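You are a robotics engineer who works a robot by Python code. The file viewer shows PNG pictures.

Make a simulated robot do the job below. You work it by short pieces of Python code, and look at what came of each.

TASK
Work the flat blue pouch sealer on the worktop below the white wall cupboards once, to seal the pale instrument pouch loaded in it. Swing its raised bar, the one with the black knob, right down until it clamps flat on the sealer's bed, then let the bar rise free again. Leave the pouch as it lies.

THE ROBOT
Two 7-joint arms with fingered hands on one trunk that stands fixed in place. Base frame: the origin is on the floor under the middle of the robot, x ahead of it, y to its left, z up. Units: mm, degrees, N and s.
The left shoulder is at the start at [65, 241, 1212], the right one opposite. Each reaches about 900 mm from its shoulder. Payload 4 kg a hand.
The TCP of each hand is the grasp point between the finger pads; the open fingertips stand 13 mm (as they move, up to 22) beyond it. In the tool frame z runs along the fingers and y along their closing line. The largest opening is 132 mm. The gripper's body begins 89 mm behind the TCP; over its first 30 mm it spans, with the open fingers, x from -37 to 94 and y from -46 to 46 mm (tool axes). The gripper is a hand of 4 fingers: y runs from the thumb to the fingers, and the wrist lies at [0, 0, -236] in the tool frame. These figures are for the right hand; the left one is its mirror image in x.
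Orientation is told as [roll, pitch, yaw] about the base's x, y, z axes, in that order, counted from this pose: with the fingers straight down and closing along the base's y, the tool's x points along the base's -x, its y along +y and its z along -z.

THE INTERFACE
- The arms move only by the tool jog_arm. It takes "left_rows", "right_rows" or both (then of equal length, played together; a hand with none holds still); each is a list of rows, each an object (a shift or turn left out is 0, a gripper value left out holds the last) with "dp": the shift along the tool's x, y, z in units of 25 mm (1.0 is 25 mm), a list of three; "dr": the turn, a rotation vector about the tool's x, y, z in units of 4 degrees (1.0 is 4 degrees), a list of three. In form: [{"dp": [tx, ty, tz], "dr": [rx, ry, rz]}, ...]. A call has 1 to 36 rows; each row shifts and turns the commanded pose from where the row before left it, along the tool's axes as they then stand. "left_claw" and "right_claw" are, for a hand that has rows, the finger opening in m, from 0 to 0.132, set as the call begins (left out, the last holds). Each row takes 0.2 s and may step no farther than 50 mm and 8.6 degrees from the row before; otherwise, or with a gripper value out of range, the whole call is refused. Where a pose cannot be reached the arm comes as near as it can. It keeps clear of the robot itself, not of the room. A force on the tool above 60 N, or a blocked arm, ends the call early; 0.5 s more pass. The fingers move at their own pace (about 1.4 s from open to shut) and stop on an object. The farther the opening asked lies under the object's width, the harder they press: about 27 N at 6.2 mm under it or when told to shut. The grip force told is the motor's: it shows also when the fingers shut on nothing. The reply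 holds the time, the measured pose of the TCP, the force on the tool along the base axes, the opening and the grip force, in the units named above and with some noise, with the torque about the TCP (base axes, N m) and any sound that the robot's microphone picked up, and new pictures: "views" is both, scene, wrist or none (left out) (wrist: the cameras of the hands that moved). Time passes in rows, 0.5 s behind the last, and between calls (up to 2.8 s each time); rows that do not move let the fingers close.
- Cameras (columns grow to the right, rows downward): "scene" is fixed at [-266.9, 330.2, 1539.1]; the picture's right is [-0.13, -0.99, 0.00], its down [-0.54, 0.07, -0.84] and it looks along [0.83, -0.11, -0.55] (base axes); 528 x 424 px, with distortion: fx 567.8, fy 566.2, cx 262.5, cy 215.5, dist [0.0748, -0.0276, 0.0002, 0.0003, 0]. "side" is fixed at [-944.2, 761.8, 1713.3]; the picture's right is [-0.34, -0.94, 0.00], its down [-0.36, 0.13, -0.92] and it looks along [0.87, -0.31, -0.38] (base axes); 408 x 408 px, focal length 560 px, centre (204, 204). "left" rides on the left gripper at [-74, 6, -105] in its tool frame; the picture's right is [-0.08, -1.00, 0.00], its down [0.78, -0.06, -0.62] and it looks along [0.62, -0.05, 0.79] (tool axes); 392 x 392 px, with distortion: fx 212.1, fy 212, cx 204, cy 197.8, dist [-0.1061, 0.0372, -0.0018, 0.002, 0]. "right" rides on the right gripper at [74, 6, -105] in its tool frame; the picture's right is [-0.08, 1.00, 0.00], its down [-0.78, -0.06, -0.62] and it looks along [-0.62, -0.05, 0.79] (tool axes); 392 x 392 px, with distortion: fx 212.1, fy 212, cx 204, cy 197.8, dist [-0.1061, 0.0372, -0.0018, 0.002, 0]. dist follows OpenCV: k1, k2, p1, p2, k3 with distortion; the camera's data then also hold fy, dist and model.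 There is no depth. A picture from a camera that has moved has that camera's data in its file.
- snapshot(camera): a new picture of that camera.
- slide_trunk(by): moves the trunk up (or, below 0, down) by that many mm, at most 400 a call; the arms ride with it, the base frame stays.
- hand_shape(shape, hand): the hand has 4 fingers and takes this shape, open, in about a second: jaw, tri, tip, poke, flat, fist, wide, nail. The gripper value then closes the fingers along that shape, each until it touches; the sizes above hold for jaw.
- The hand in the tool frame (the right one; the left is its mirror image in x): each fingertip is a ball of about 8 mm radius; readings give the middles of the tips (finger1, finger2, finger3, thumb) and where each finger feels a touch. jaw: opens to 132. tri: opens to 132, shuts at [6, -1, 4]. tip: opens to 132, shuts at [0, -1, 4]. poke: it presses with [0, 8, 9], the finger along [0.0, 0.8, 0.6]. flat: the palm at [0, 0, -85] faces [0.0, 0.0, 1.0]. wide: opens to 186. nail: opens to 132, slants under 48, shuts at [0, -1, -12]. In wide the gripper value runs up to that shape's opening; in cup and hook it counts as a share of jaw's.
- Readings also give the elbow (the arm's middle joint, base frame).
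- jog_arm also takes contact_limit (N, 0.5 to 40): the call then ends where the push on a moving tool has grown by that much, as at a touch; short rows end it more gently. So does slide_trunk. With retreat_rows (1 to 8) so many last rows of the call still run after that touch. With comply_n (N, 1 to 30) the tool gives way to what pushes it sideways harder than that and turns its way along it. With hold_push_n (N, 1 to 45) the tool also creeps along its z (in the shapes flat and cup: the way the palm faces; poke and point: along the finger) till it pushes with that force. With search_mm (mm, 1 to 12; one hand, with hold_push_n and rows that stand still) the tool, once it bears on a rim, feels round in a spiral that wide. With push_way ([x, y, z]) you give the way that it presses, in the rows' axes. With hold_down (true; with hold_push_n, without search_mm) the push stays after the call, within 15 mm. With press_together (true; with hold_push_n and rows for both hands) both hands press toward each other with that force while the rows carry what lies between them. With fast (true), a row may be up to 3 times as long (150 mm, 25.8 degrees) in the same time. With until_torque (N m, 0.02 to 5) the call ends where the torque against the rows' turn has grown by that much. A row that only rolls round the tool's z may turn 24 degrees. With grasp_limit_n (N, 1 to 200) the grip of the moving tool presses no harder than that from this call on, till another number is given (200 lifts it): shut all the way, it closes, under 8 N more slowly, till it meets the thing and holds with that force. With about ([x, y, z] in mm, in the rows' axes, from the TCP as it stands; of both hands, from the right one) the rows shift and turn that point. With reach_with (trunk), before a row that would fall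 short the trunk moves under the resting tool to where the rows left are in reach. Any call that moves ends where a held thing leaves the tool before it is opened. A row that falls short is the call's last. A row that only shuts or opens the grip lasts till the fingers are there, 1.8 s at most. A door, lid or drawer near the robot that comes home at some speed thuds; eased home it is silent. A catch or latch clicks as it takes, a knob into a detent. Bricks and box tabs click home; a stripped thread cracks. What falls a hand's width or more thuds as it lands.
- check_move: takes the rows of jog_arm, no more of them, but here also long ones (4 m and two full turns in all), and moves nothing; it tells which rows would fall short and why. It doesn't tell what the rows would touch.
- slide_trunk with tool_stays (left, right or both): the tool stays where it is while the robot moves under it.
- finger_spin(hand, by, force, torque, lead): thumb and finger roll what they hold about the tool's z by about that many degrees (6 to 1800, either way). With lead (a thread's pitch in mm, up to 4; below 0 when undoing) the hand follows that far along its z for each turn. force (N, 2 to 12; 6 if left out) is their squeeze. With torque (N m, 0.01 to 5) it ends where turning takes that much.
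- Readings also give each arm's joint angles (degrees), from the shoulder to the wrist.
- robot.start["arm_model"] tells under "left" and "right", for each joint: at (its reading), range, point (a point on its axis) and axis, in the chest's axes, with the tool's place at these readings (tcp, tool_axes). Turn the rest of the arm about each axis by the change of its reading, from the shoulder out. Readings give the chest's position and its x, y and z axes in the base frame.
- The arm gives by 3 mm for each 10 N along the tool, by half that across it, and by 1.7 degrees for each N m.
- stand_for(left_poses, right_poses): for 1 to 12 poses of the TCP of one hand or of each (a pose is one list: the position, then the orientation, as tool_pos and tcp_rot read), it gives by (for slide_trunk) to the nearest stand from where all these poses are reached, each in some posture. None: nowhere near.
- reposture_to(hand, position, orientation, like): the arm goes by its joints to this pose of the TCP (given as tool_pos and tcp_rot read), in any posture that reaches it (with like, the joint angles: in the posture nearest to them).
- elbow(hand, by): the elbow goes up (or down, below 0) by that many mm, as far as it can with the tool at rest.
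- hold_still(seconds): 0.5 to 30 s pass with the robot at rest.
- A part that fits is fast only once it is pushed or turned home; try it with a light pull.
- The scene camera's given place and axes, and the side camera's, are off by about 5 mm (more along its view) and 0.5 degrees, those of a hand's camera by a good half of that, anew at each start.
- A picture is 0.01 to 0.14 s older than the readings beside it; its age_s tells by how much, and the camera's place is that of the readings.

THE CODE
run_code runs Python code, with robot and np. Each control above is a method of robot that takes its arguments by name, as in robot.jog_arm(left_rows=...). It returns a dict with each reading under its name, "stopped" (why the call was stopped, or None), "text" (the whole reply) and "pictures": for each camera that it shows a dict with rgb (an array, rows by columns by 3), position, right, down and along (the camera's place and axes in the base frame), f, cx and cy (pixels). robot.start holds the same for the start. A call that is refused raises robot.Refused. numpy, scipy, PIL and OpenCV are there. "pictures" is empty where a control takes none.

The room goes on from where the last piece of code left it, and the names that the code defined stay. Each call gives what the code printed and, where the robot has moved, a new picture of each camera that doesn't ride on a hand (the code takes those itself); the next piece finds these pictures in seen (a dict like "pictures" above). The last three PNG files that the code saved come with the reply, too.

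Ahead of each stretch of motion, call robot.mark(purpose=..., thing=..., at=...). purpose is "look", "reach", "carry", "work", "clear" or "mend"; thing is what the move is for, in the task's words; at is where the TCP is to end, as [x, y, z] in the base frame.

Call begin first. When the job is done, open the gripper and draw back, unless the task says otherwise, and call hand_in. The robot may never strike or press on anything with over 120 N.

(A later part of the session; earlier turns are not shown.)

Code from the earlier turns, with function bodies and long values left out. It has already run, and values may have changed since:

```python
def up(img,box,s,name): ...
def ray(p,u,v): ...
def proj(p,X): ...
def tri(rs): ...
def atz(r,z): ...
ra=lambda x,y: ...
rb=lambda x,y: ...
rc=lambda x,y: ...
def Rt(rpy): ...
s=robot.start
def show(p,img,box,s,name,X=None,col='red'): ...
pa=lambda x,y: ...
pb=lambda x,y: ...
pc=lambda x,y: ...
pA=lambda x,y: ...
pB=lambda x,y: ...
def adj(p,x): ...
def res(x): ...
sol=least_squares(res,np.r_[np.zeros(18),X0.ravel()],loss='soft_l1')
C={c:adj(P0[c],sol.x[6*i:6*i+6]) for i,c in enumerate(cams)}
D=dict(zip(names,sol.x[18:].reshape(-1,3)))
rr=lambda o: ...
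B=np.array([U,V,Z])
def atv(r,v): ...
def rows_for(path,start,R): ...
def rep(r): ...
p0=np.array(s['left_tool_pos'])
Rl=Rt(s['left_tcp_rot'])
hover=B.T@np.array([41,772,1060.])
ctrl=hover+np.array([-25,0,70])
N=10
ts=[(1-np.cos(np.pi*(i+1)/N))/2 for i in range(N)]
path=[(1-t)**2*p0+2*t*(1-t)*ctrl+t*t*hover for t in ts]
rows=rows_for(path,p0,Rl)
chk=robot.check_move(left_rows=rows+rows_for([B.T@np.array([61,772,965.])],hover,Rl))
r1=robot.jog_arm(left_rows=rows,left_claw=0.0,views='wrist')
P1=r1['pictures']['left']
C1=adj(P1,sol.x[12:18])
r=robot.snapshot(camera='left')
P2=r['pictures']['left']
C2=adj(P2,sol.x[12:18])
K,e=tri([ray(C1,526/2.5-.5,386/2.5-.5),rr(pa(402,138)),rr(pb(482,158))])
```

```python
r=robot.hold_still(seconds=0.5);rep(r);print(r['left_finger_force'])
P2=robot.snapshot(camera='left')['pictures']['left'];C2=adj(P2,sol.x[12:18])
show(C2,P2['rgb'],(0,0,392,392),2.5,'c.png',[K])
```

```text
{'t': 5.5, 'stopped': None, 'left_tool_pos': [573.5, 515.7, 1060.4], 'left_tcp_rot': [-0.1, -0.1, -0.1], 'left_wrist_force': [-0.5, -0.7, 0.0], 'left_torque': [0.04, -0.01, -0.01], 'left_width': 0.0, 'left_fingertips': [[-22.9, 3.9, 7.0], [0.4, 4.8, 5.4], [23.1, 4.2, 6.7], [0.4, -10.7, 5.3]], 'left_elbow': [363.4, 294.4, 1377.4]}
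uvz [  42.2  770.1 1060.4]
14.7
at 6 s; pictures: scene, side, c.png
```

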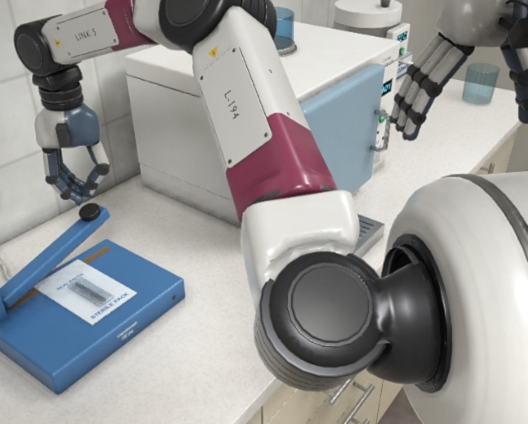

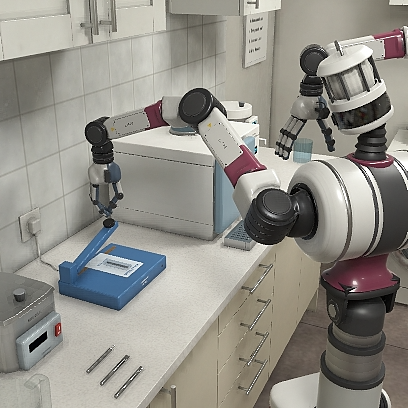

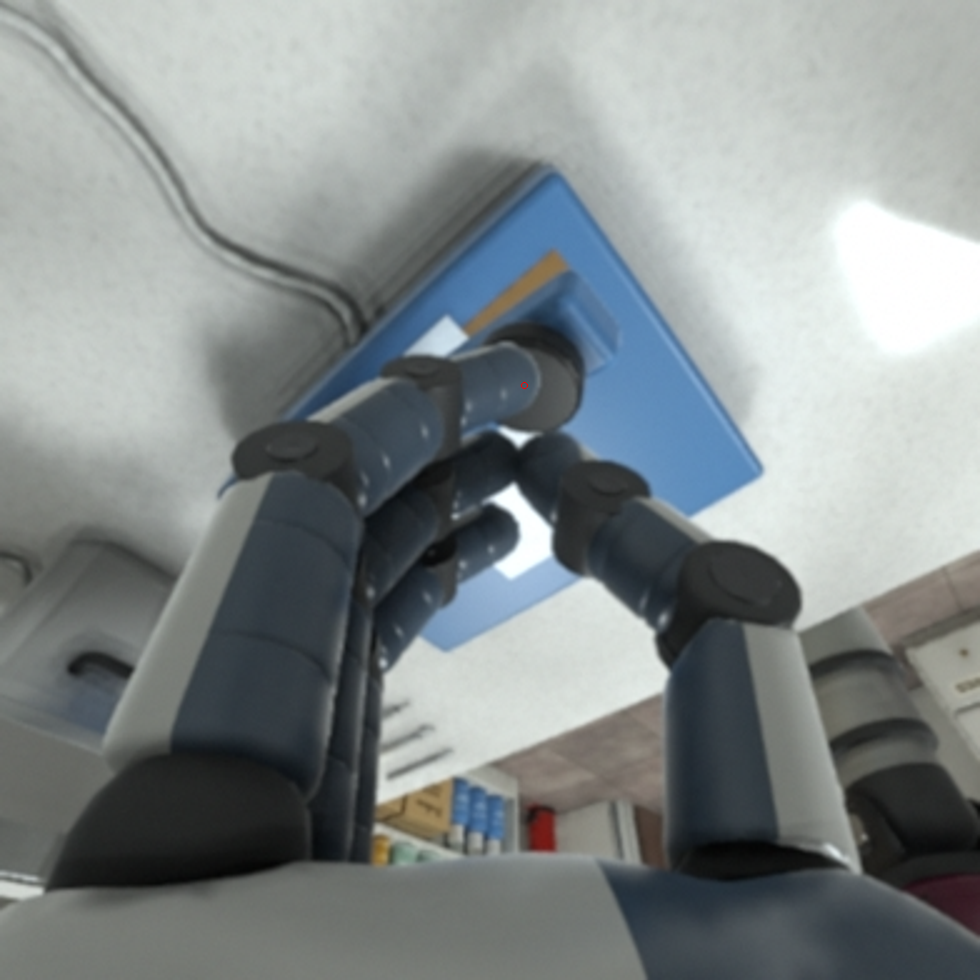

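```python
H=np.array([-150.,938.]);Kuv=B@K;phi0=15.6
def tcp_at(phi):
    th=np.radians(phi-phi0);c,s_=np.cos(th),np.sin(th)
    d=np.array([Kuv[0],Kuv[2]])-H
    k=H+np.array([c*d[0]-s_*d[1],s_*d[0]+c*d[1]])
    f=np.radians(phi)
    m=k+8*np.array([-np.sin(f),np.cos(f)])+np.array([0,5.5*np.tan(f)])
    return B.T@np.array([m[0],Kuv[1],m[1]])+np.array([0,3,5.4])
pnow=np.array(r['left_tool_pos']);Rl=Rt(r['left_tcp_rot'])
touch=tcp_at(phi0)
path=[pnow+(touch-pnow)*t for t in np.linspace(0,1,7)[1:]]+[tcp_at(p) for p in np.linspace(phi0,2.0,12)[1:]]
print(touch,path[-1],tcp_at(0))
robot.mark(purpose='work',thing="the sealer's bar with the black knob",at=[float(x) for x in tcp_at(0)])
r2=robot.jog_arm(left_rows=rows_for(path,pnow,Rl),contact_limit=30,views='wrist')
print(r2['text'])
P3=r2['pictures']['left'];C3=adj(P3,sol.x[12:18])
show(C3,P3['rgb'],(0,0,392,392),2.5,'c.png')
show(C['scene'],robot.snapshot(camera='scene')['pictures']['scene']['rgb'],(0,180,220,410),4.5,'a.png')
show(C['side'],robot.snapshot(camera='side')['pictures']['side']['rgb'],(40,200,190,330),7,'b.png')
```

```text
[ 574.74193525  517.47784597 1032.37189495] [585.45315233 506.80395299 982.96917113] [586.33636427 505.92381867 975.45637094]
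t: 9.3
left_tool_pos: [585.9, 510.0, 985.8]
left_tcp_rot: [0.0, -0.1, -0.1]
left_wrist_force: [-0.9, 1.3, 6.4]
left_torque: [0.07, -0.02, -0.01]
left_width: 0.0
left_finger_force: 27.1
left_shape: jaw
left_fingertips: [[-23.4, -8.9, 0.5], [-0.2, 10.1, 7.7], [23.3, -8.4, 0.5], [0.5, -0.5, 0.3]]
left_joint angles: [119.9, 5.9, -44.6, 67.0, 41.7, -63.5, 40.4]
left_elbow: [380.0, 298.7, 1342.9]
right_tool_pos: [317.9, 11.8, 1267.0]
right_tcp_rot: [-0.1, -0.1, 0.0]
right_wrist_force: [0.0, -0.2, 1.3]
right_torque: [0.03, 0.04, 0.02]
right_width: 132.1
right_finger_force: 0.1
right_shape: jaw
right_fingertips: [[23.6, 74.2, 4.3], [0.6, 74.3, 3.8], [-23.4, 74.8, 4.8], [-0.2, -74.4, 3.9]]
right_joint angles: [169.8, 7.9, 59.4, 102.3, 163.9, 77.8, 151.8]
right_elbow: [159.3, -263.5, 1539.8]
left joints allow a turn about the tool's z of: [260.0, -140.0]
trunk travel left (down, up): [-225.0, 126.0]
chest position: [44.8, 0.5, 1211.1]
chest axes: [[0.9981, 0.0, -0.0608], [0.0, 1.0, 0.0002], [0.0608, -0.0002, 0.9981]]
at 10 s; pictures: scene, side, c.png, a.png, b.png
```

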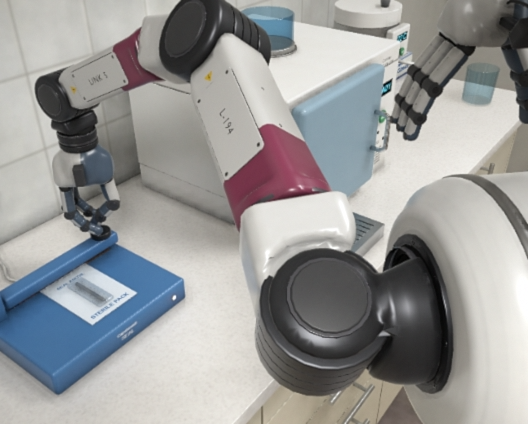

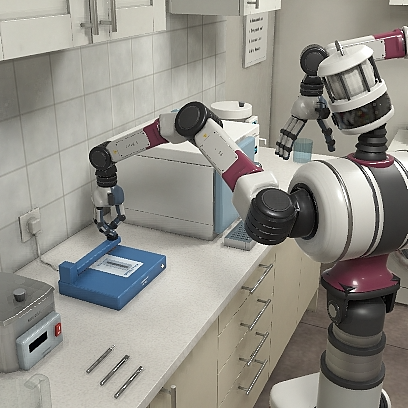

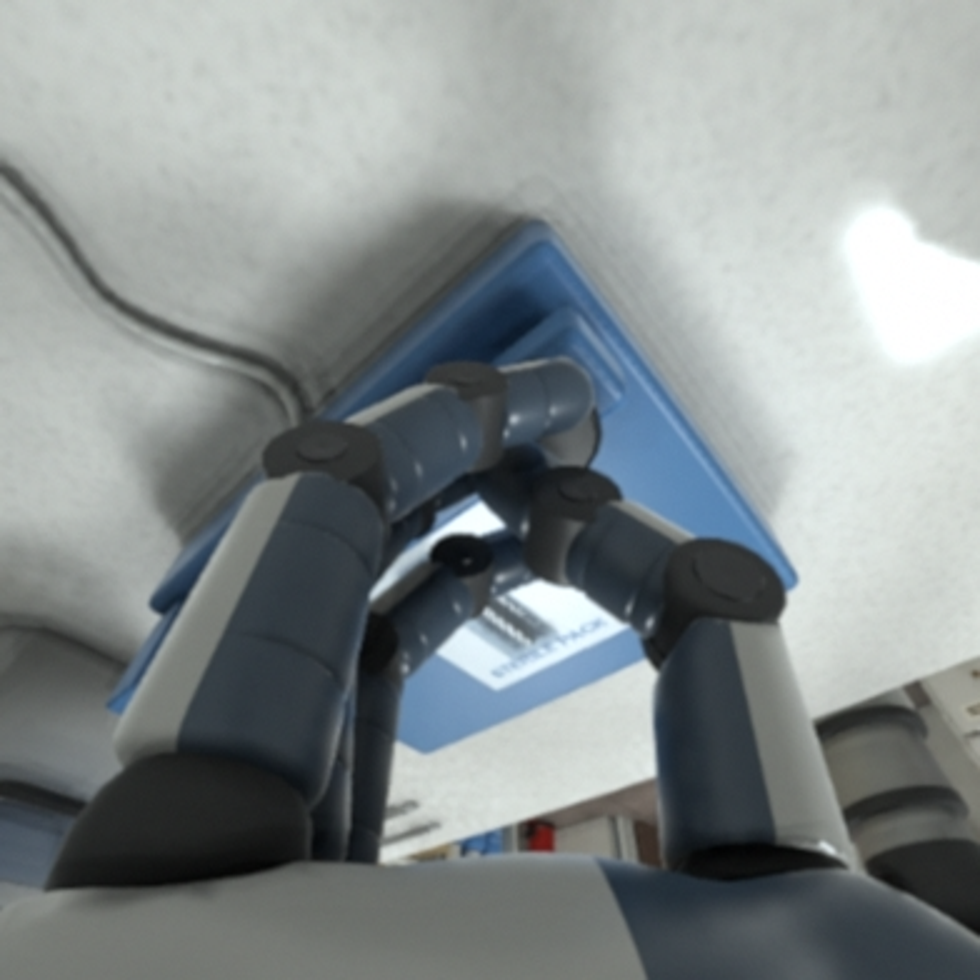

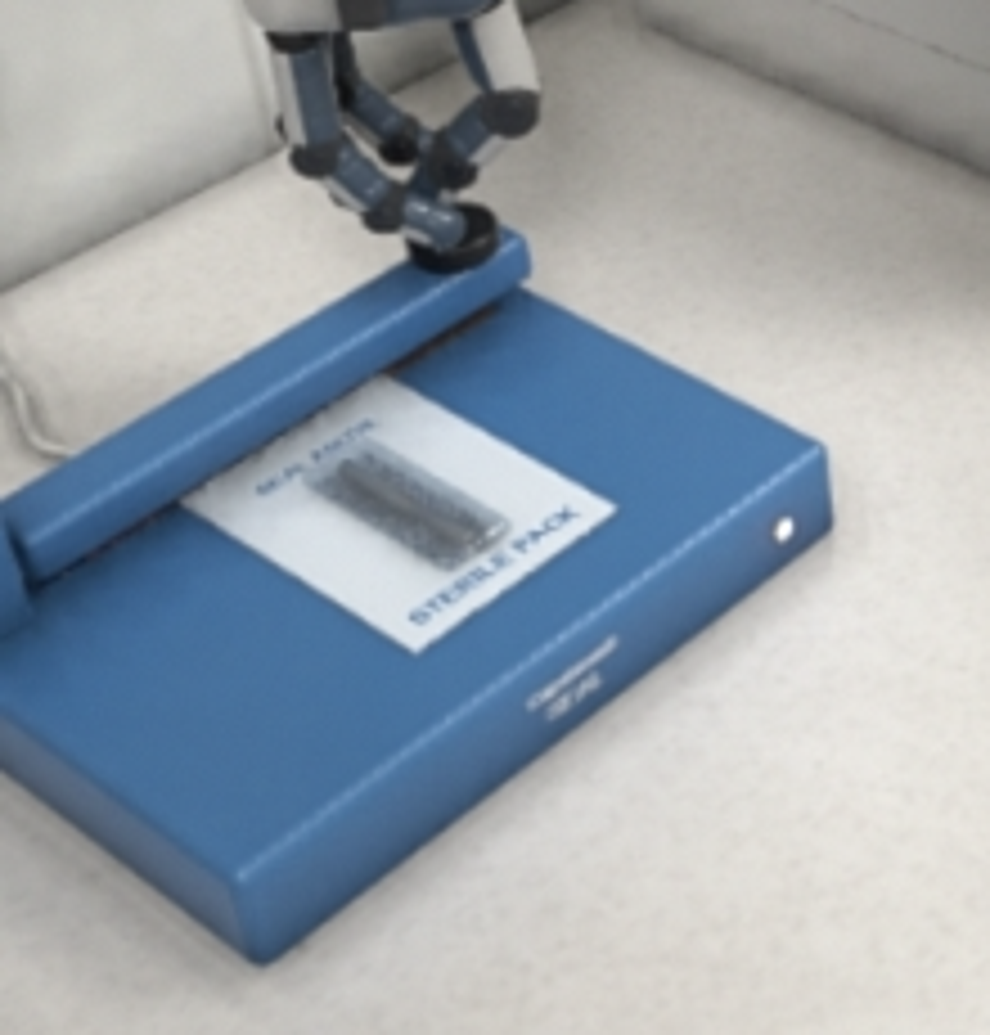

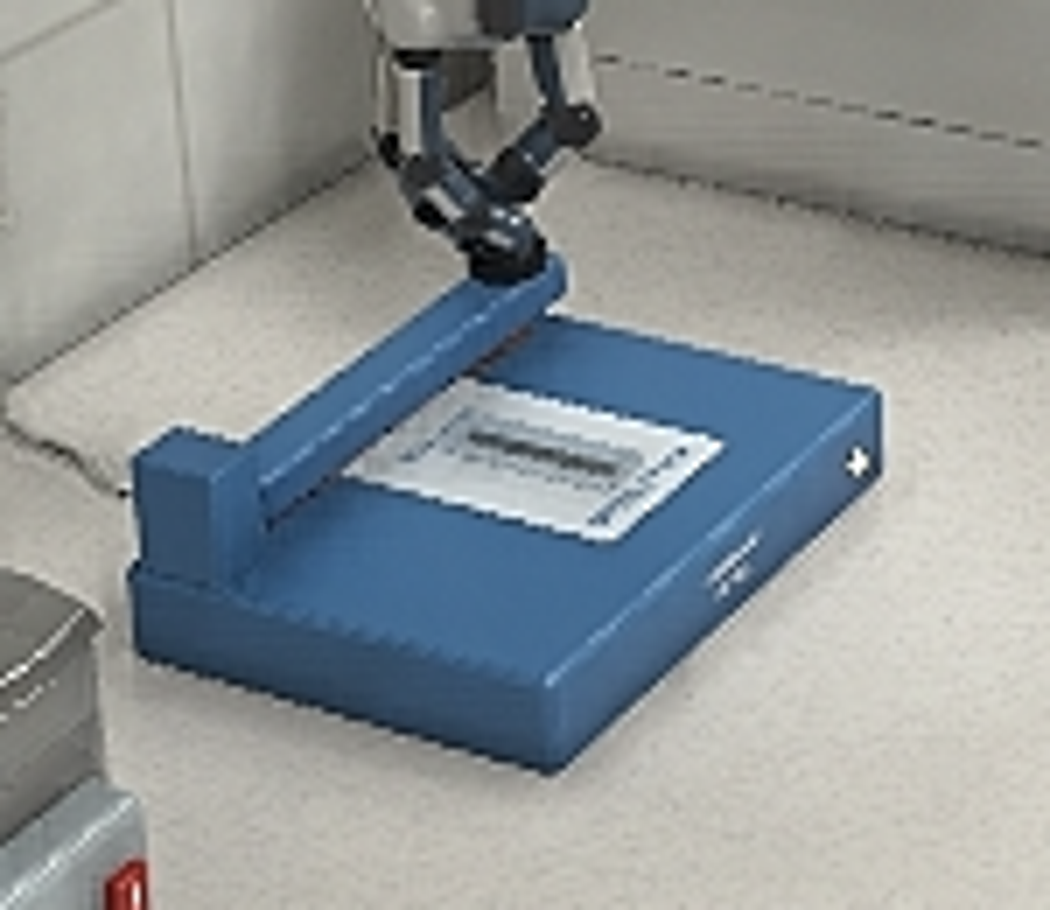

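```python
K2,e=tri([rr(pa(451,230)),rr(pb(507,248))]);print(K2,B@K2,e)
tp=np.array(r2['left_tool_pos'])+np.array(r2['left_fingertips'])@Rt(r2['left_tcp_rot']).T
print(tp.round(1),(tp@B.T).round(1))
def knob_at(phi,rad=16):
    th=np.radians(phi-phi0);c,s_=np.cos(th),np.sin(th)
    d=np.array([Kuv[0],Kuv[2]])-H
    k=H+np.array([c*d[0]-s_*d[1],s_*d[0]+c*d[1]]);f=np.radians(phi)
    return np.array([B.T@np.array([k[0]+rad*np.cos(a)*np.cos(f),Kuv[1]+rad*np.sin(a),k[1]+rad*np.cos(a)*np.sin(f)]) for a in np.linspace(0,2*np.pi,16,endpoint=False)])
print(knob_at(2.5).mean(0))
av={c:np.mean([robot.snapshot(camera=c)['pictures'][c]['rgb'].astype(float) for i in range(2)],0).astype(np.uint8) for c in ['scene','side']}
show(C['scene'],av['scene'],(65,200,135,270),14,'a.png',np.vstack([knob_at(2.5),tp]))
show(C['side'],av['side'],(85,210,140,265),16,'b.png',np.vstack([knob_at(2.5),tp]))
show(C3,P3['rgb'],(140,110,280,250),7,'c.png',np.vstack([knob_at(2.5),tp]))
```

```text
[587.89253807 503.67559181 967.58426841] [ 60.89742391 771.7501162  967.58426841] [0.4, 0.4]
[[609.3 501.1 985.3]
 [586.1 520.1 978.1]
 [562.6 501.6 985.3]
 [585.4 509.5 985.5]] [[ 77.9 785.  985.3]
 [ 48.1 782.1 978.1]
 [ 44.4 752.4 985.3]
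 [ 55.  774.1 985.5]]
[585.45128819 503.80581064 971.20775624]
at 12 s; pictures: a.png, b.png, c.png
```

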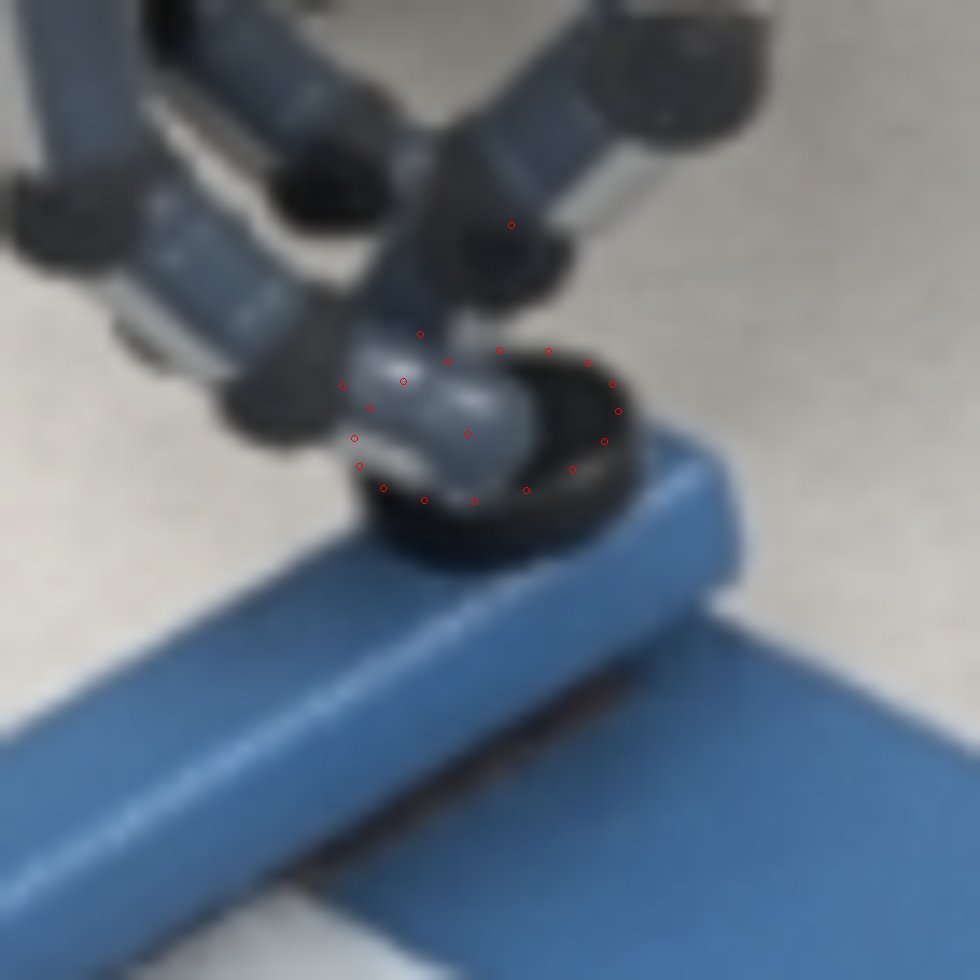

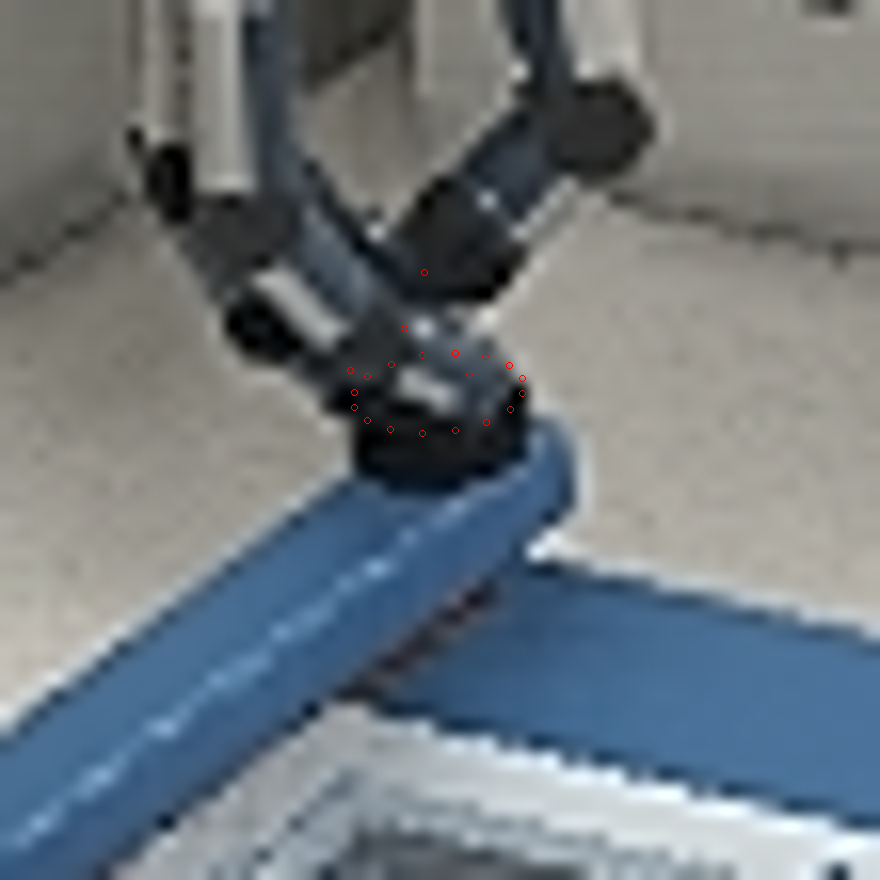

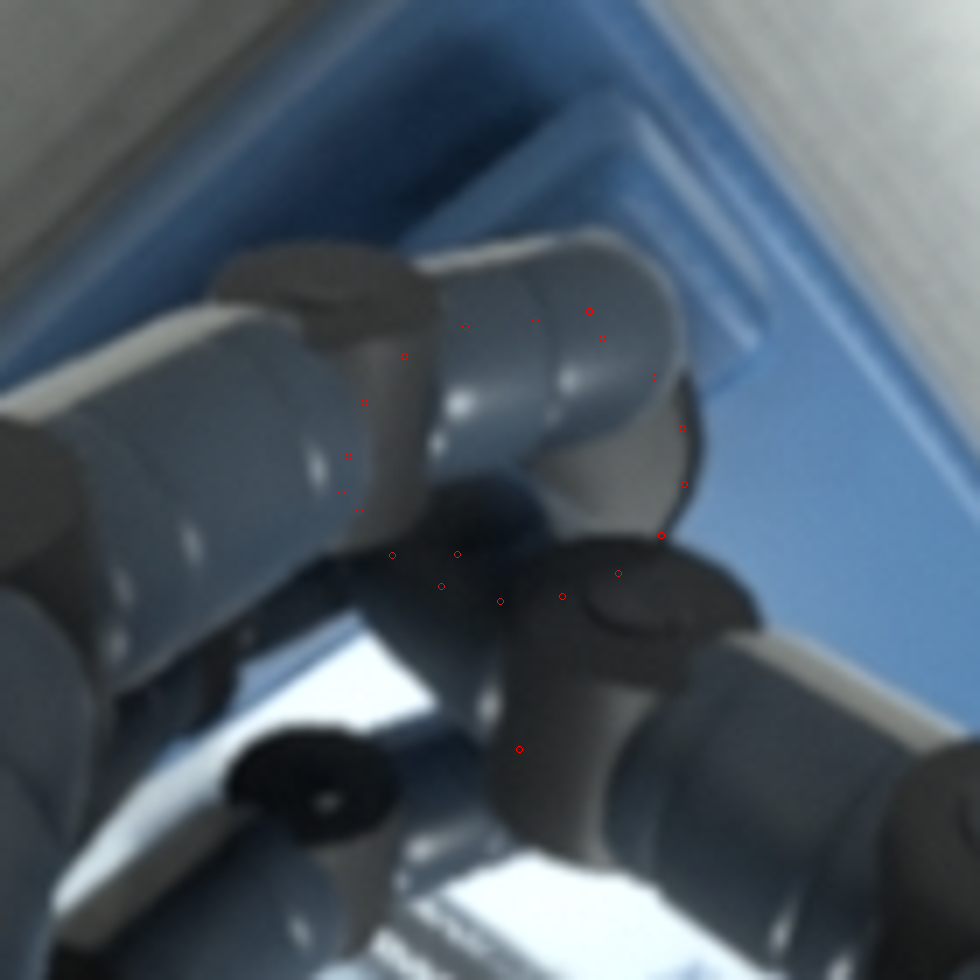

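```python
pnow=np.array(r2['left_tool_pos']);Rl=Rt(r2['left_tcp_rot'])
path=[pnow+np.array(d) for d in [(0.4,-3,-2),(0.8,-6,-4.5),(1,-8,-7)]]
robot.mark(purpose='work',thing="the sealer's bar, clamped flat on the bed",at=[587.,502.,975.])
r3=robot.jog_arm(left_rows=rows_for(path,pnow,Rl),contact_limit=20)
rep(r3)
if r3['stopped'] is None:
    r4=robot.jog_arm(left_rows=[{'dp':[0,0,0]}]*6,hold_push_n=16,hold_down=True,views='wrist')
    print(r4['text'])
show(C['scene'],robot.snapshot(camera='scene')['pictures']['scene']['rgb'],(0,180,220,410),4.5,'a.png')
show(C['side'],robot.snapshot(camera='side')['pictures']['side']['rgb'],(40,200,190,330),7,'b.png')
```

```text
{'t': 13.4, 'stopped': None, 'left_tool_pos': [586.0, 502.2, 984.7], 'left_tcp_rot': [0.8, -0.4, 0.0], 'left_wrist_force': [-0.1, 5.6, 17.9], 'left_torque': [0.28, -0.01, 0.02], 'left_width': 0.0, 'left_fingertips': [[-22.9, -8.3, -0.8], [0.1, 12.3, 7.4], [22.4, -8.1, -1.1], [0.0, 2.0, -1.4]], 'left_elbow': [379.0, 293.8, 1344.3]}
uvz [ 60.6 769.4 984.7]
t: 15.2
left_tool_pos: [586.1, 502.1, 984.8]
left_tcp_rot: [0.8, -0.3, 0.0]
left_wrist_force: [-1.8, 4.7, 14.7]
left_mean force: [-1.51, 5.28, 16.19]
left_still pressing with: 16
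left_torque: [0.23, -0.01, 0.03]
left_width: 0.0
left_finger_force: 27.2
left_shape: jaw
left_fingertips: [[-22.5, -10.2, -1.2], [0.1, 12.3, 7.4], [23.0, -10.0, -0.6], [0.4, 3.2, -1.6]]
left_touch: [-, [-2.2, 8.8, 10.3], -, -]
left_joint angles: [120.1, 4.8, -44.3, 68.2, 41.8, -62.4, 40.8]
left_elbow: [378.9, 289.2, 1342.6]
right_tool_pos: [317.2, 12.3, 1265.1]
right_tcp_rot: [-0.1, -0.1, 0.0]
right_wrist_force: [0.5, 0.6, 0.4]
right_mean force: [0.01, 0.09, -0.08]
right_torque: [0.01, 0.0, -0.01]
right_width: 132.1
right_finger_force: 0.1
right_shape: jaw
right_fingertips: [[23.6, 74.2, 4.3], [0.6, 74.3, 3.8], [-23.4, 74.8, 4.8], [-0.2, -74.4, 3.9]]
right_joint angles: [169.8, 7.9, 59.4, 102.3, 163.9, 77.8, 151.8]
right_elbow: [162.9, -263.2, 1541.8]
left joints allow a turn about the tool's z of: [260.0, -140.0]
trunk travel left (down, up): [-225.0, 126.0]
chest position: [44.3, -1.0, 1212.6]
chest axes: [[0.9982, 0.0, -0.06], [0.0, 1.0, 0.0004], [0.06, -0.0004, 0.9982]]
at 16 s; pictures: scene, side, a.png, b.png
```

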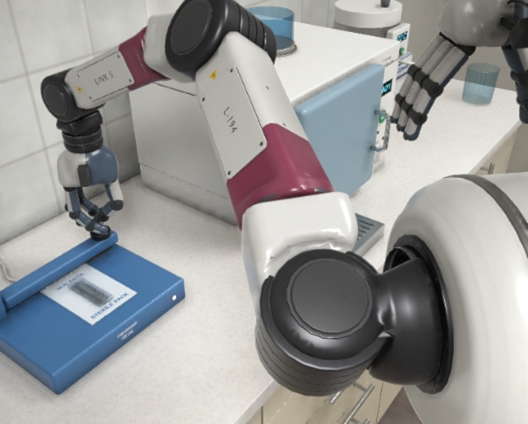

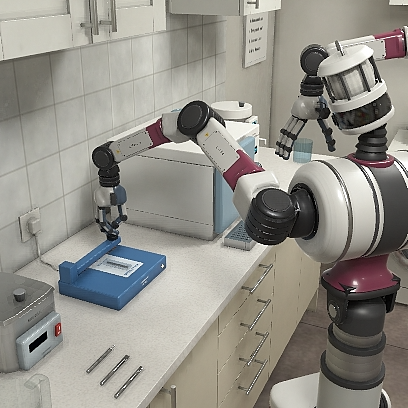

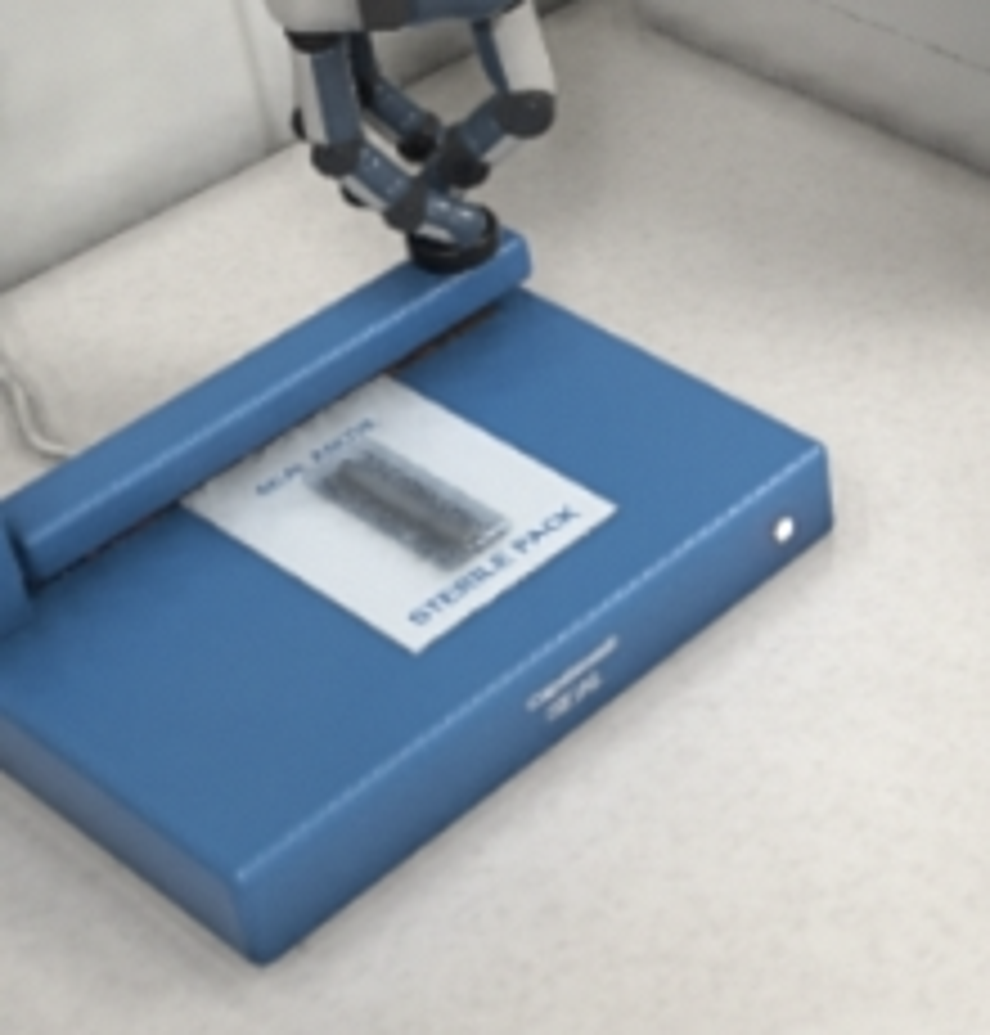

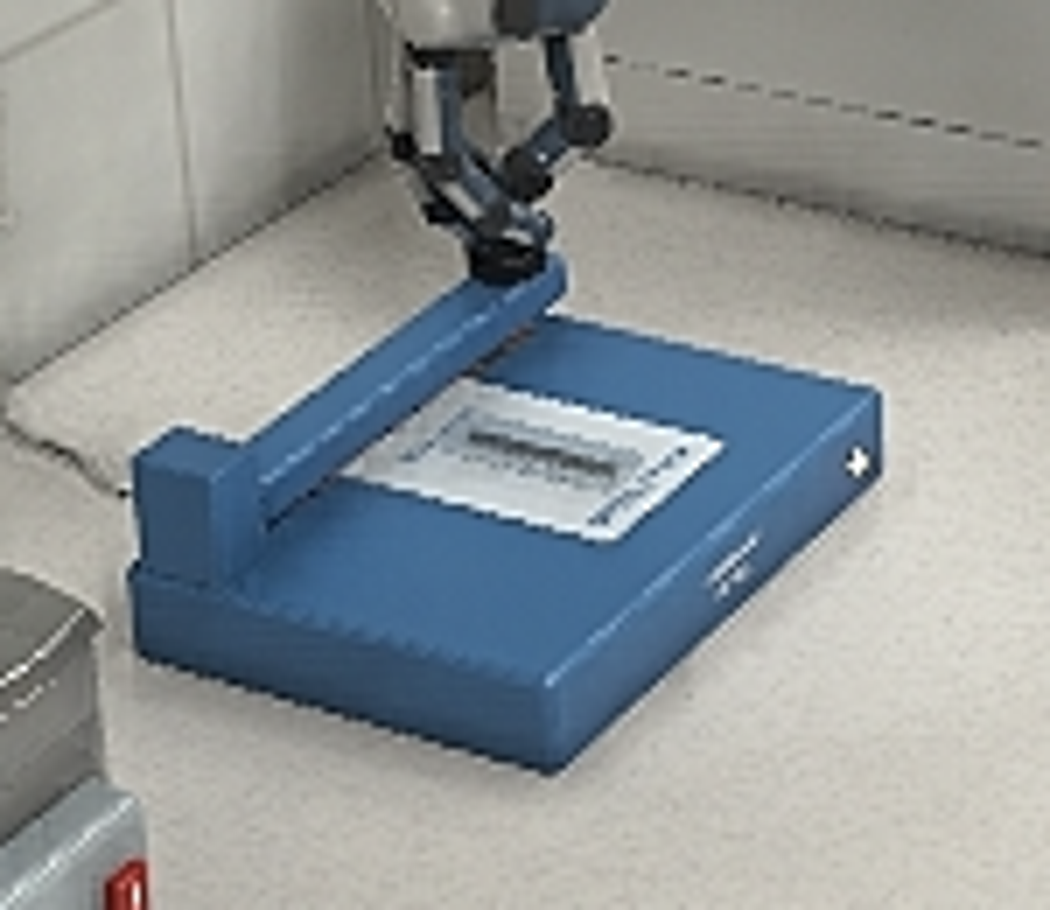

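```python
for v in [756,759,762]:
    print(v,[(B@atv(rr(o),v)).round(1) for o in [pa(24,546),pa(250,413),pa(520,247),pa(45,582),pa(531,276),pb(264,478),pb(562,266)]])
```

```text
756 [array([-133.6,  756. ,  952.9]), array([-45.4, 756. , 953. ]), array([ 79.4, 756. , 956.1]), array([-130.7,  756. ,  934.5]), array([ 82.1, 756. , 940.4]), array([-132.3,  756. ,  955.1]), array([ 79. , 756. , 953.9])]
759 [array([-132.3,  759. ,  950.4]), array([-43.8, 759. , 950.5]), array([ 81.5, 759. , 953.7]), array([-129.5,  759. ,  932. ]), array([ 84.2, 759. , 937.9]), array([-128.7,  759. ,  952.6]), array([ 83.4, 759. , 951.3])]
762 [array([-131.1,  762. ,  948. ]), array([-42.2, 762. , 948.1]), array([ 83.6, 762. , 951.2]), array([-128.3,  762. ,  929.4]), array([ 86.3, 762. , 935.4]), array([-125.1,  762. ,  950. ]), array([ 87.7, 762. , 948.7])]
at 16 s; pictures: none, as the robot has not moved
```

```python
pnow=np.array(r4['left_tool_pos']);Rl=Rt([0,0,0])
base=pnow+np.array([0,0,-5.])
path=[base+np.array([0,1,5.])]+[base+np.array([0,2,5.])+tcp_at(p)-tcp_at(2) for p in [3.5,6,9,12,14.2,16]]
path+=[path[-1]+np.array([-2,1,10.]),path[-1]+np.array([-6,0,28.])]
robot.mark(purpose='clear',thing="the sealer's bar, let rise free",at=[float(x) for x in path[-1]])
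r5=robot.jog_arm(left_rows=rows_for(path,base,Rl))
rep(r5)
p1=np.array(r5['left_tool_pos'])
if r5['stopped'] is None and abs(r5['left_wrist_force'][2])<2.5:
    end=np.array([470.,460.,1170.]);ctrl=p1+np.array([-15,-8,70])
    N=8;ts=[(1-np.cos(np.pi*(i+1)/N))/2 for i in range(N)]
    path=[(1-t)**2*p1+2*t*(1-t)*ctrl+t*t*end for t in ts]
    robot.mark(purpose='clear',thing='the pouch sealer',at=[float(x) for x in end])
    r6=robot.jog_arm(left_rows=rows_for(path,p1,Rt(r5['left_tcp_rot'])),left_claw=0.132)
    rep(r6)
F={c:robot.snapshot(camera=c)['pictures'][c] for c in ['scene','side','left']}
marks=[K,D['pFL'],D['pFR'],D['pBR'],D['FLtop'],D['FRtop']]
show(C['scene'],F['scene']['rgb'],(0,180,220,410),4.5,'a.png',marks)
show(C['side'],F['side']['rgb'],(40,200,190,330),7,'b.png',marks)
show(adj(F['left'],sol.x[12:18]),F['left']['rgb'],(0,0,392,392),2.5,'c.png',marks)
```

```text
{'t': 17.8, 'stopped': None, 'left_tool_pos': [569.1, 513.0, 1061.0], 'left_tcp_rot': [0.3, -0.2, 0.1], 'left_wrist_force': [-0.2, -0.5, -0.3], 'left_torque': [0.03, -0.01, -0.03], 'left_width': 0.0, 'left_fingertips': [[-23.1, -7.2, 0.0], [-0.6, 10.9, 7.6], [23.4, -7.1, -0.4], [0.5, 1.8, -1.6]], 'left_elbow': [356.8, 290.6, 1386.6]}
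uvz [  41.   765.1 1061. ]
{'t': 19.9, 'stopped': None, 'left_tool_pos': [470.7, 461.9, 1172.2], 'left_tcp_rot': [0.0, -0.1, 0.0], 'left_wrist_force': [0.1, 1.2, 0.6], 'left_torque': [0.04, -0.03, 0.01], 'left_width': 132.1, 'left_fingertips': [[-23.3, 74.2, 6.3], [-0.4, 74.2, 5.1], [23.0, 73.5, 5.5], [-0.3, -75.3, 4.2]], 'left_elbow': [280.4, 217.2, 1480.9]}
uvz [   7.4  659.4 1172.2]
at 20 s; pictures: scene, side, a.png, b.png, c.png
```

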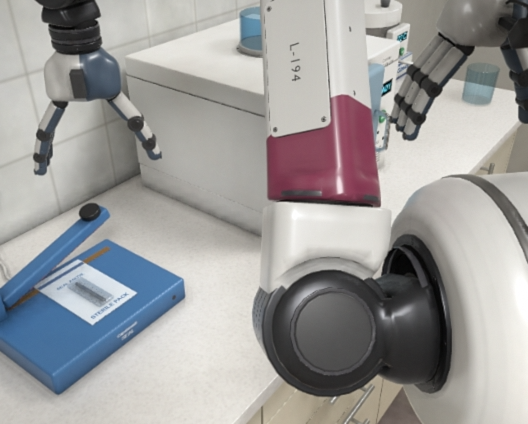

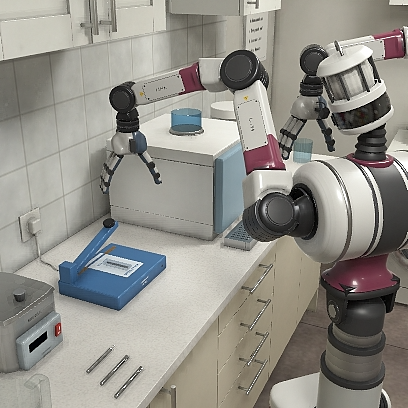

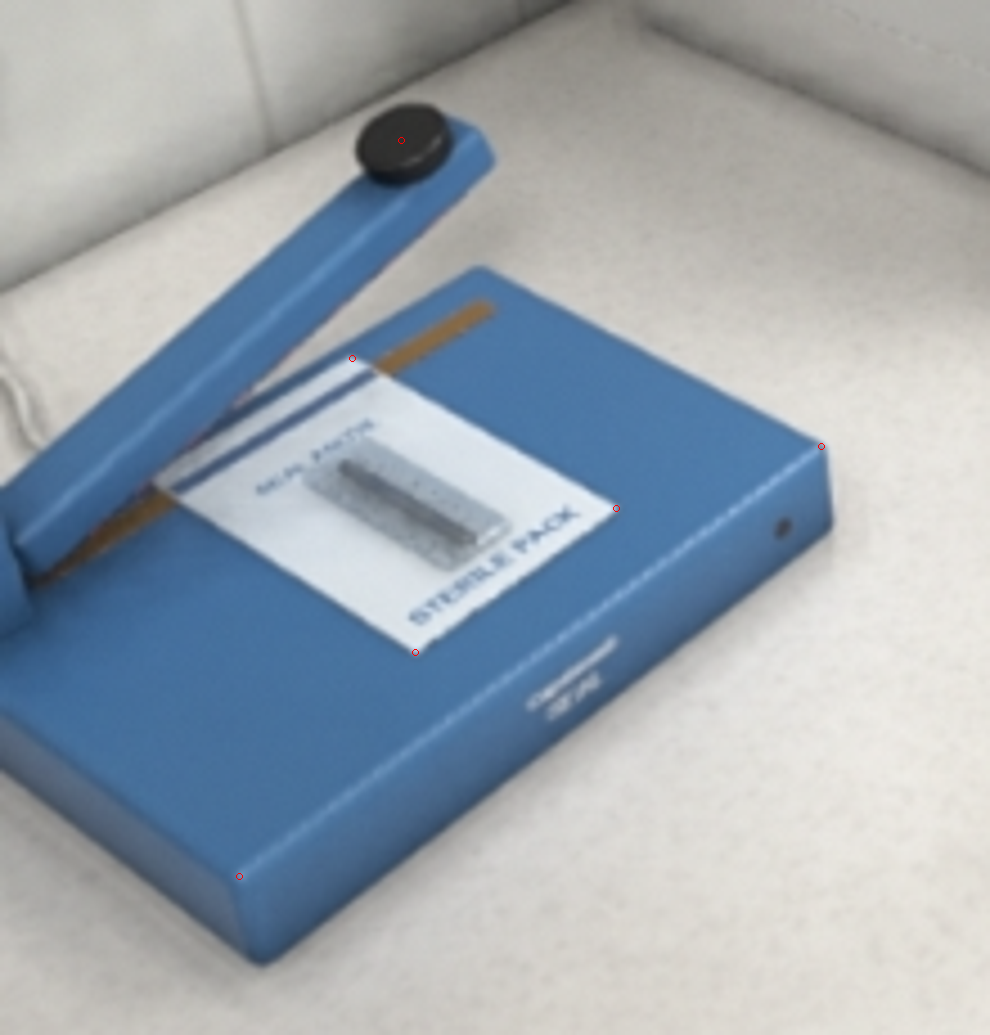

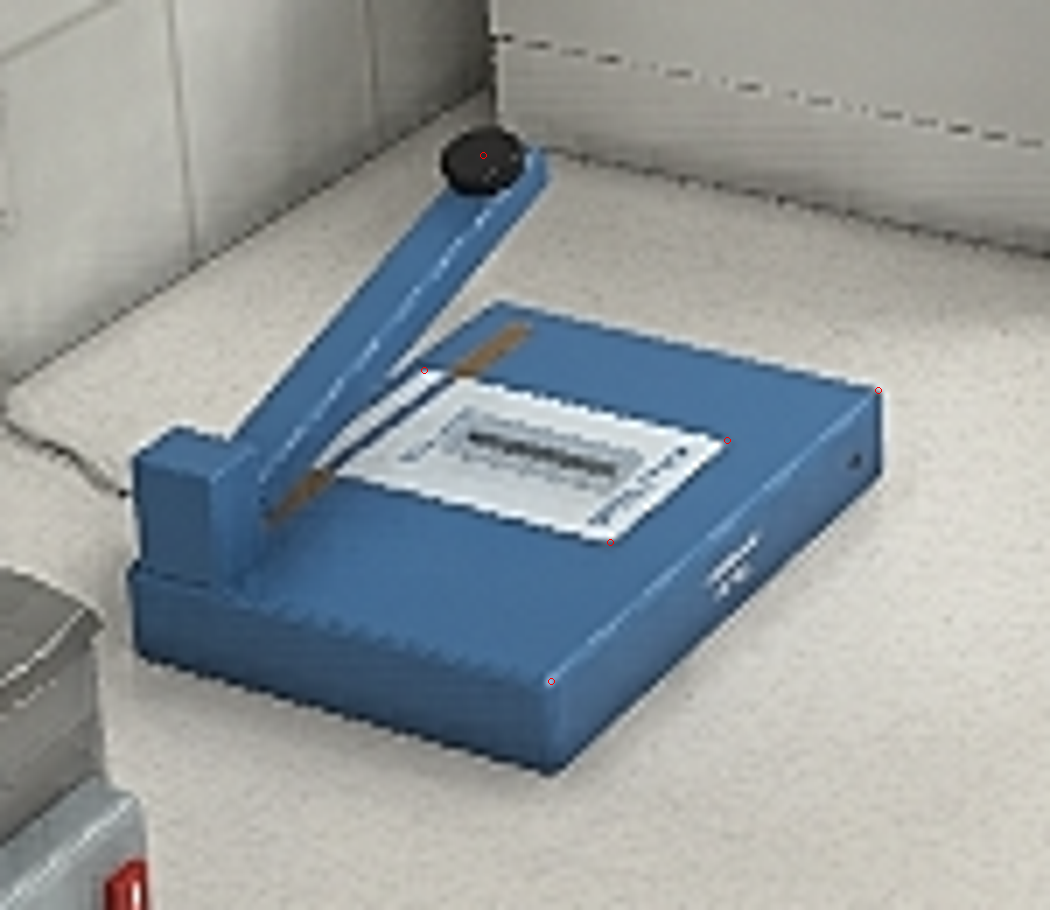

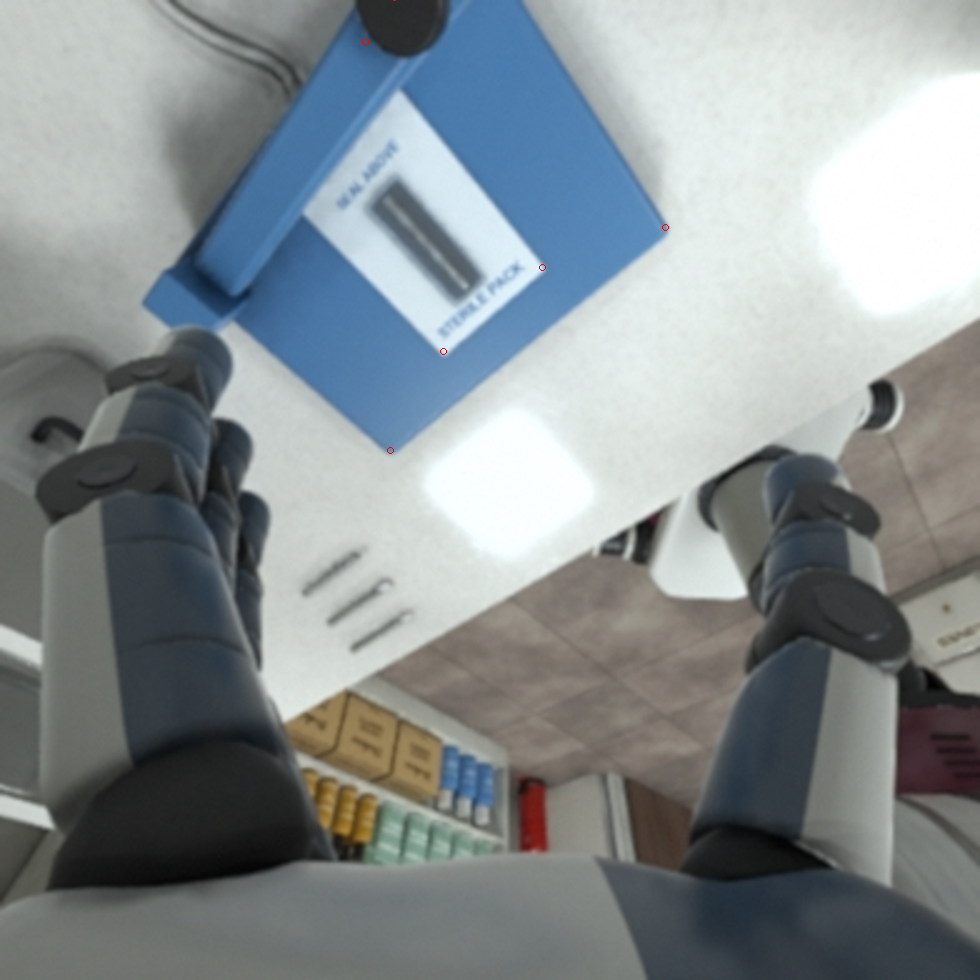

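Request:
hand_in()

```text
Handed in.
```

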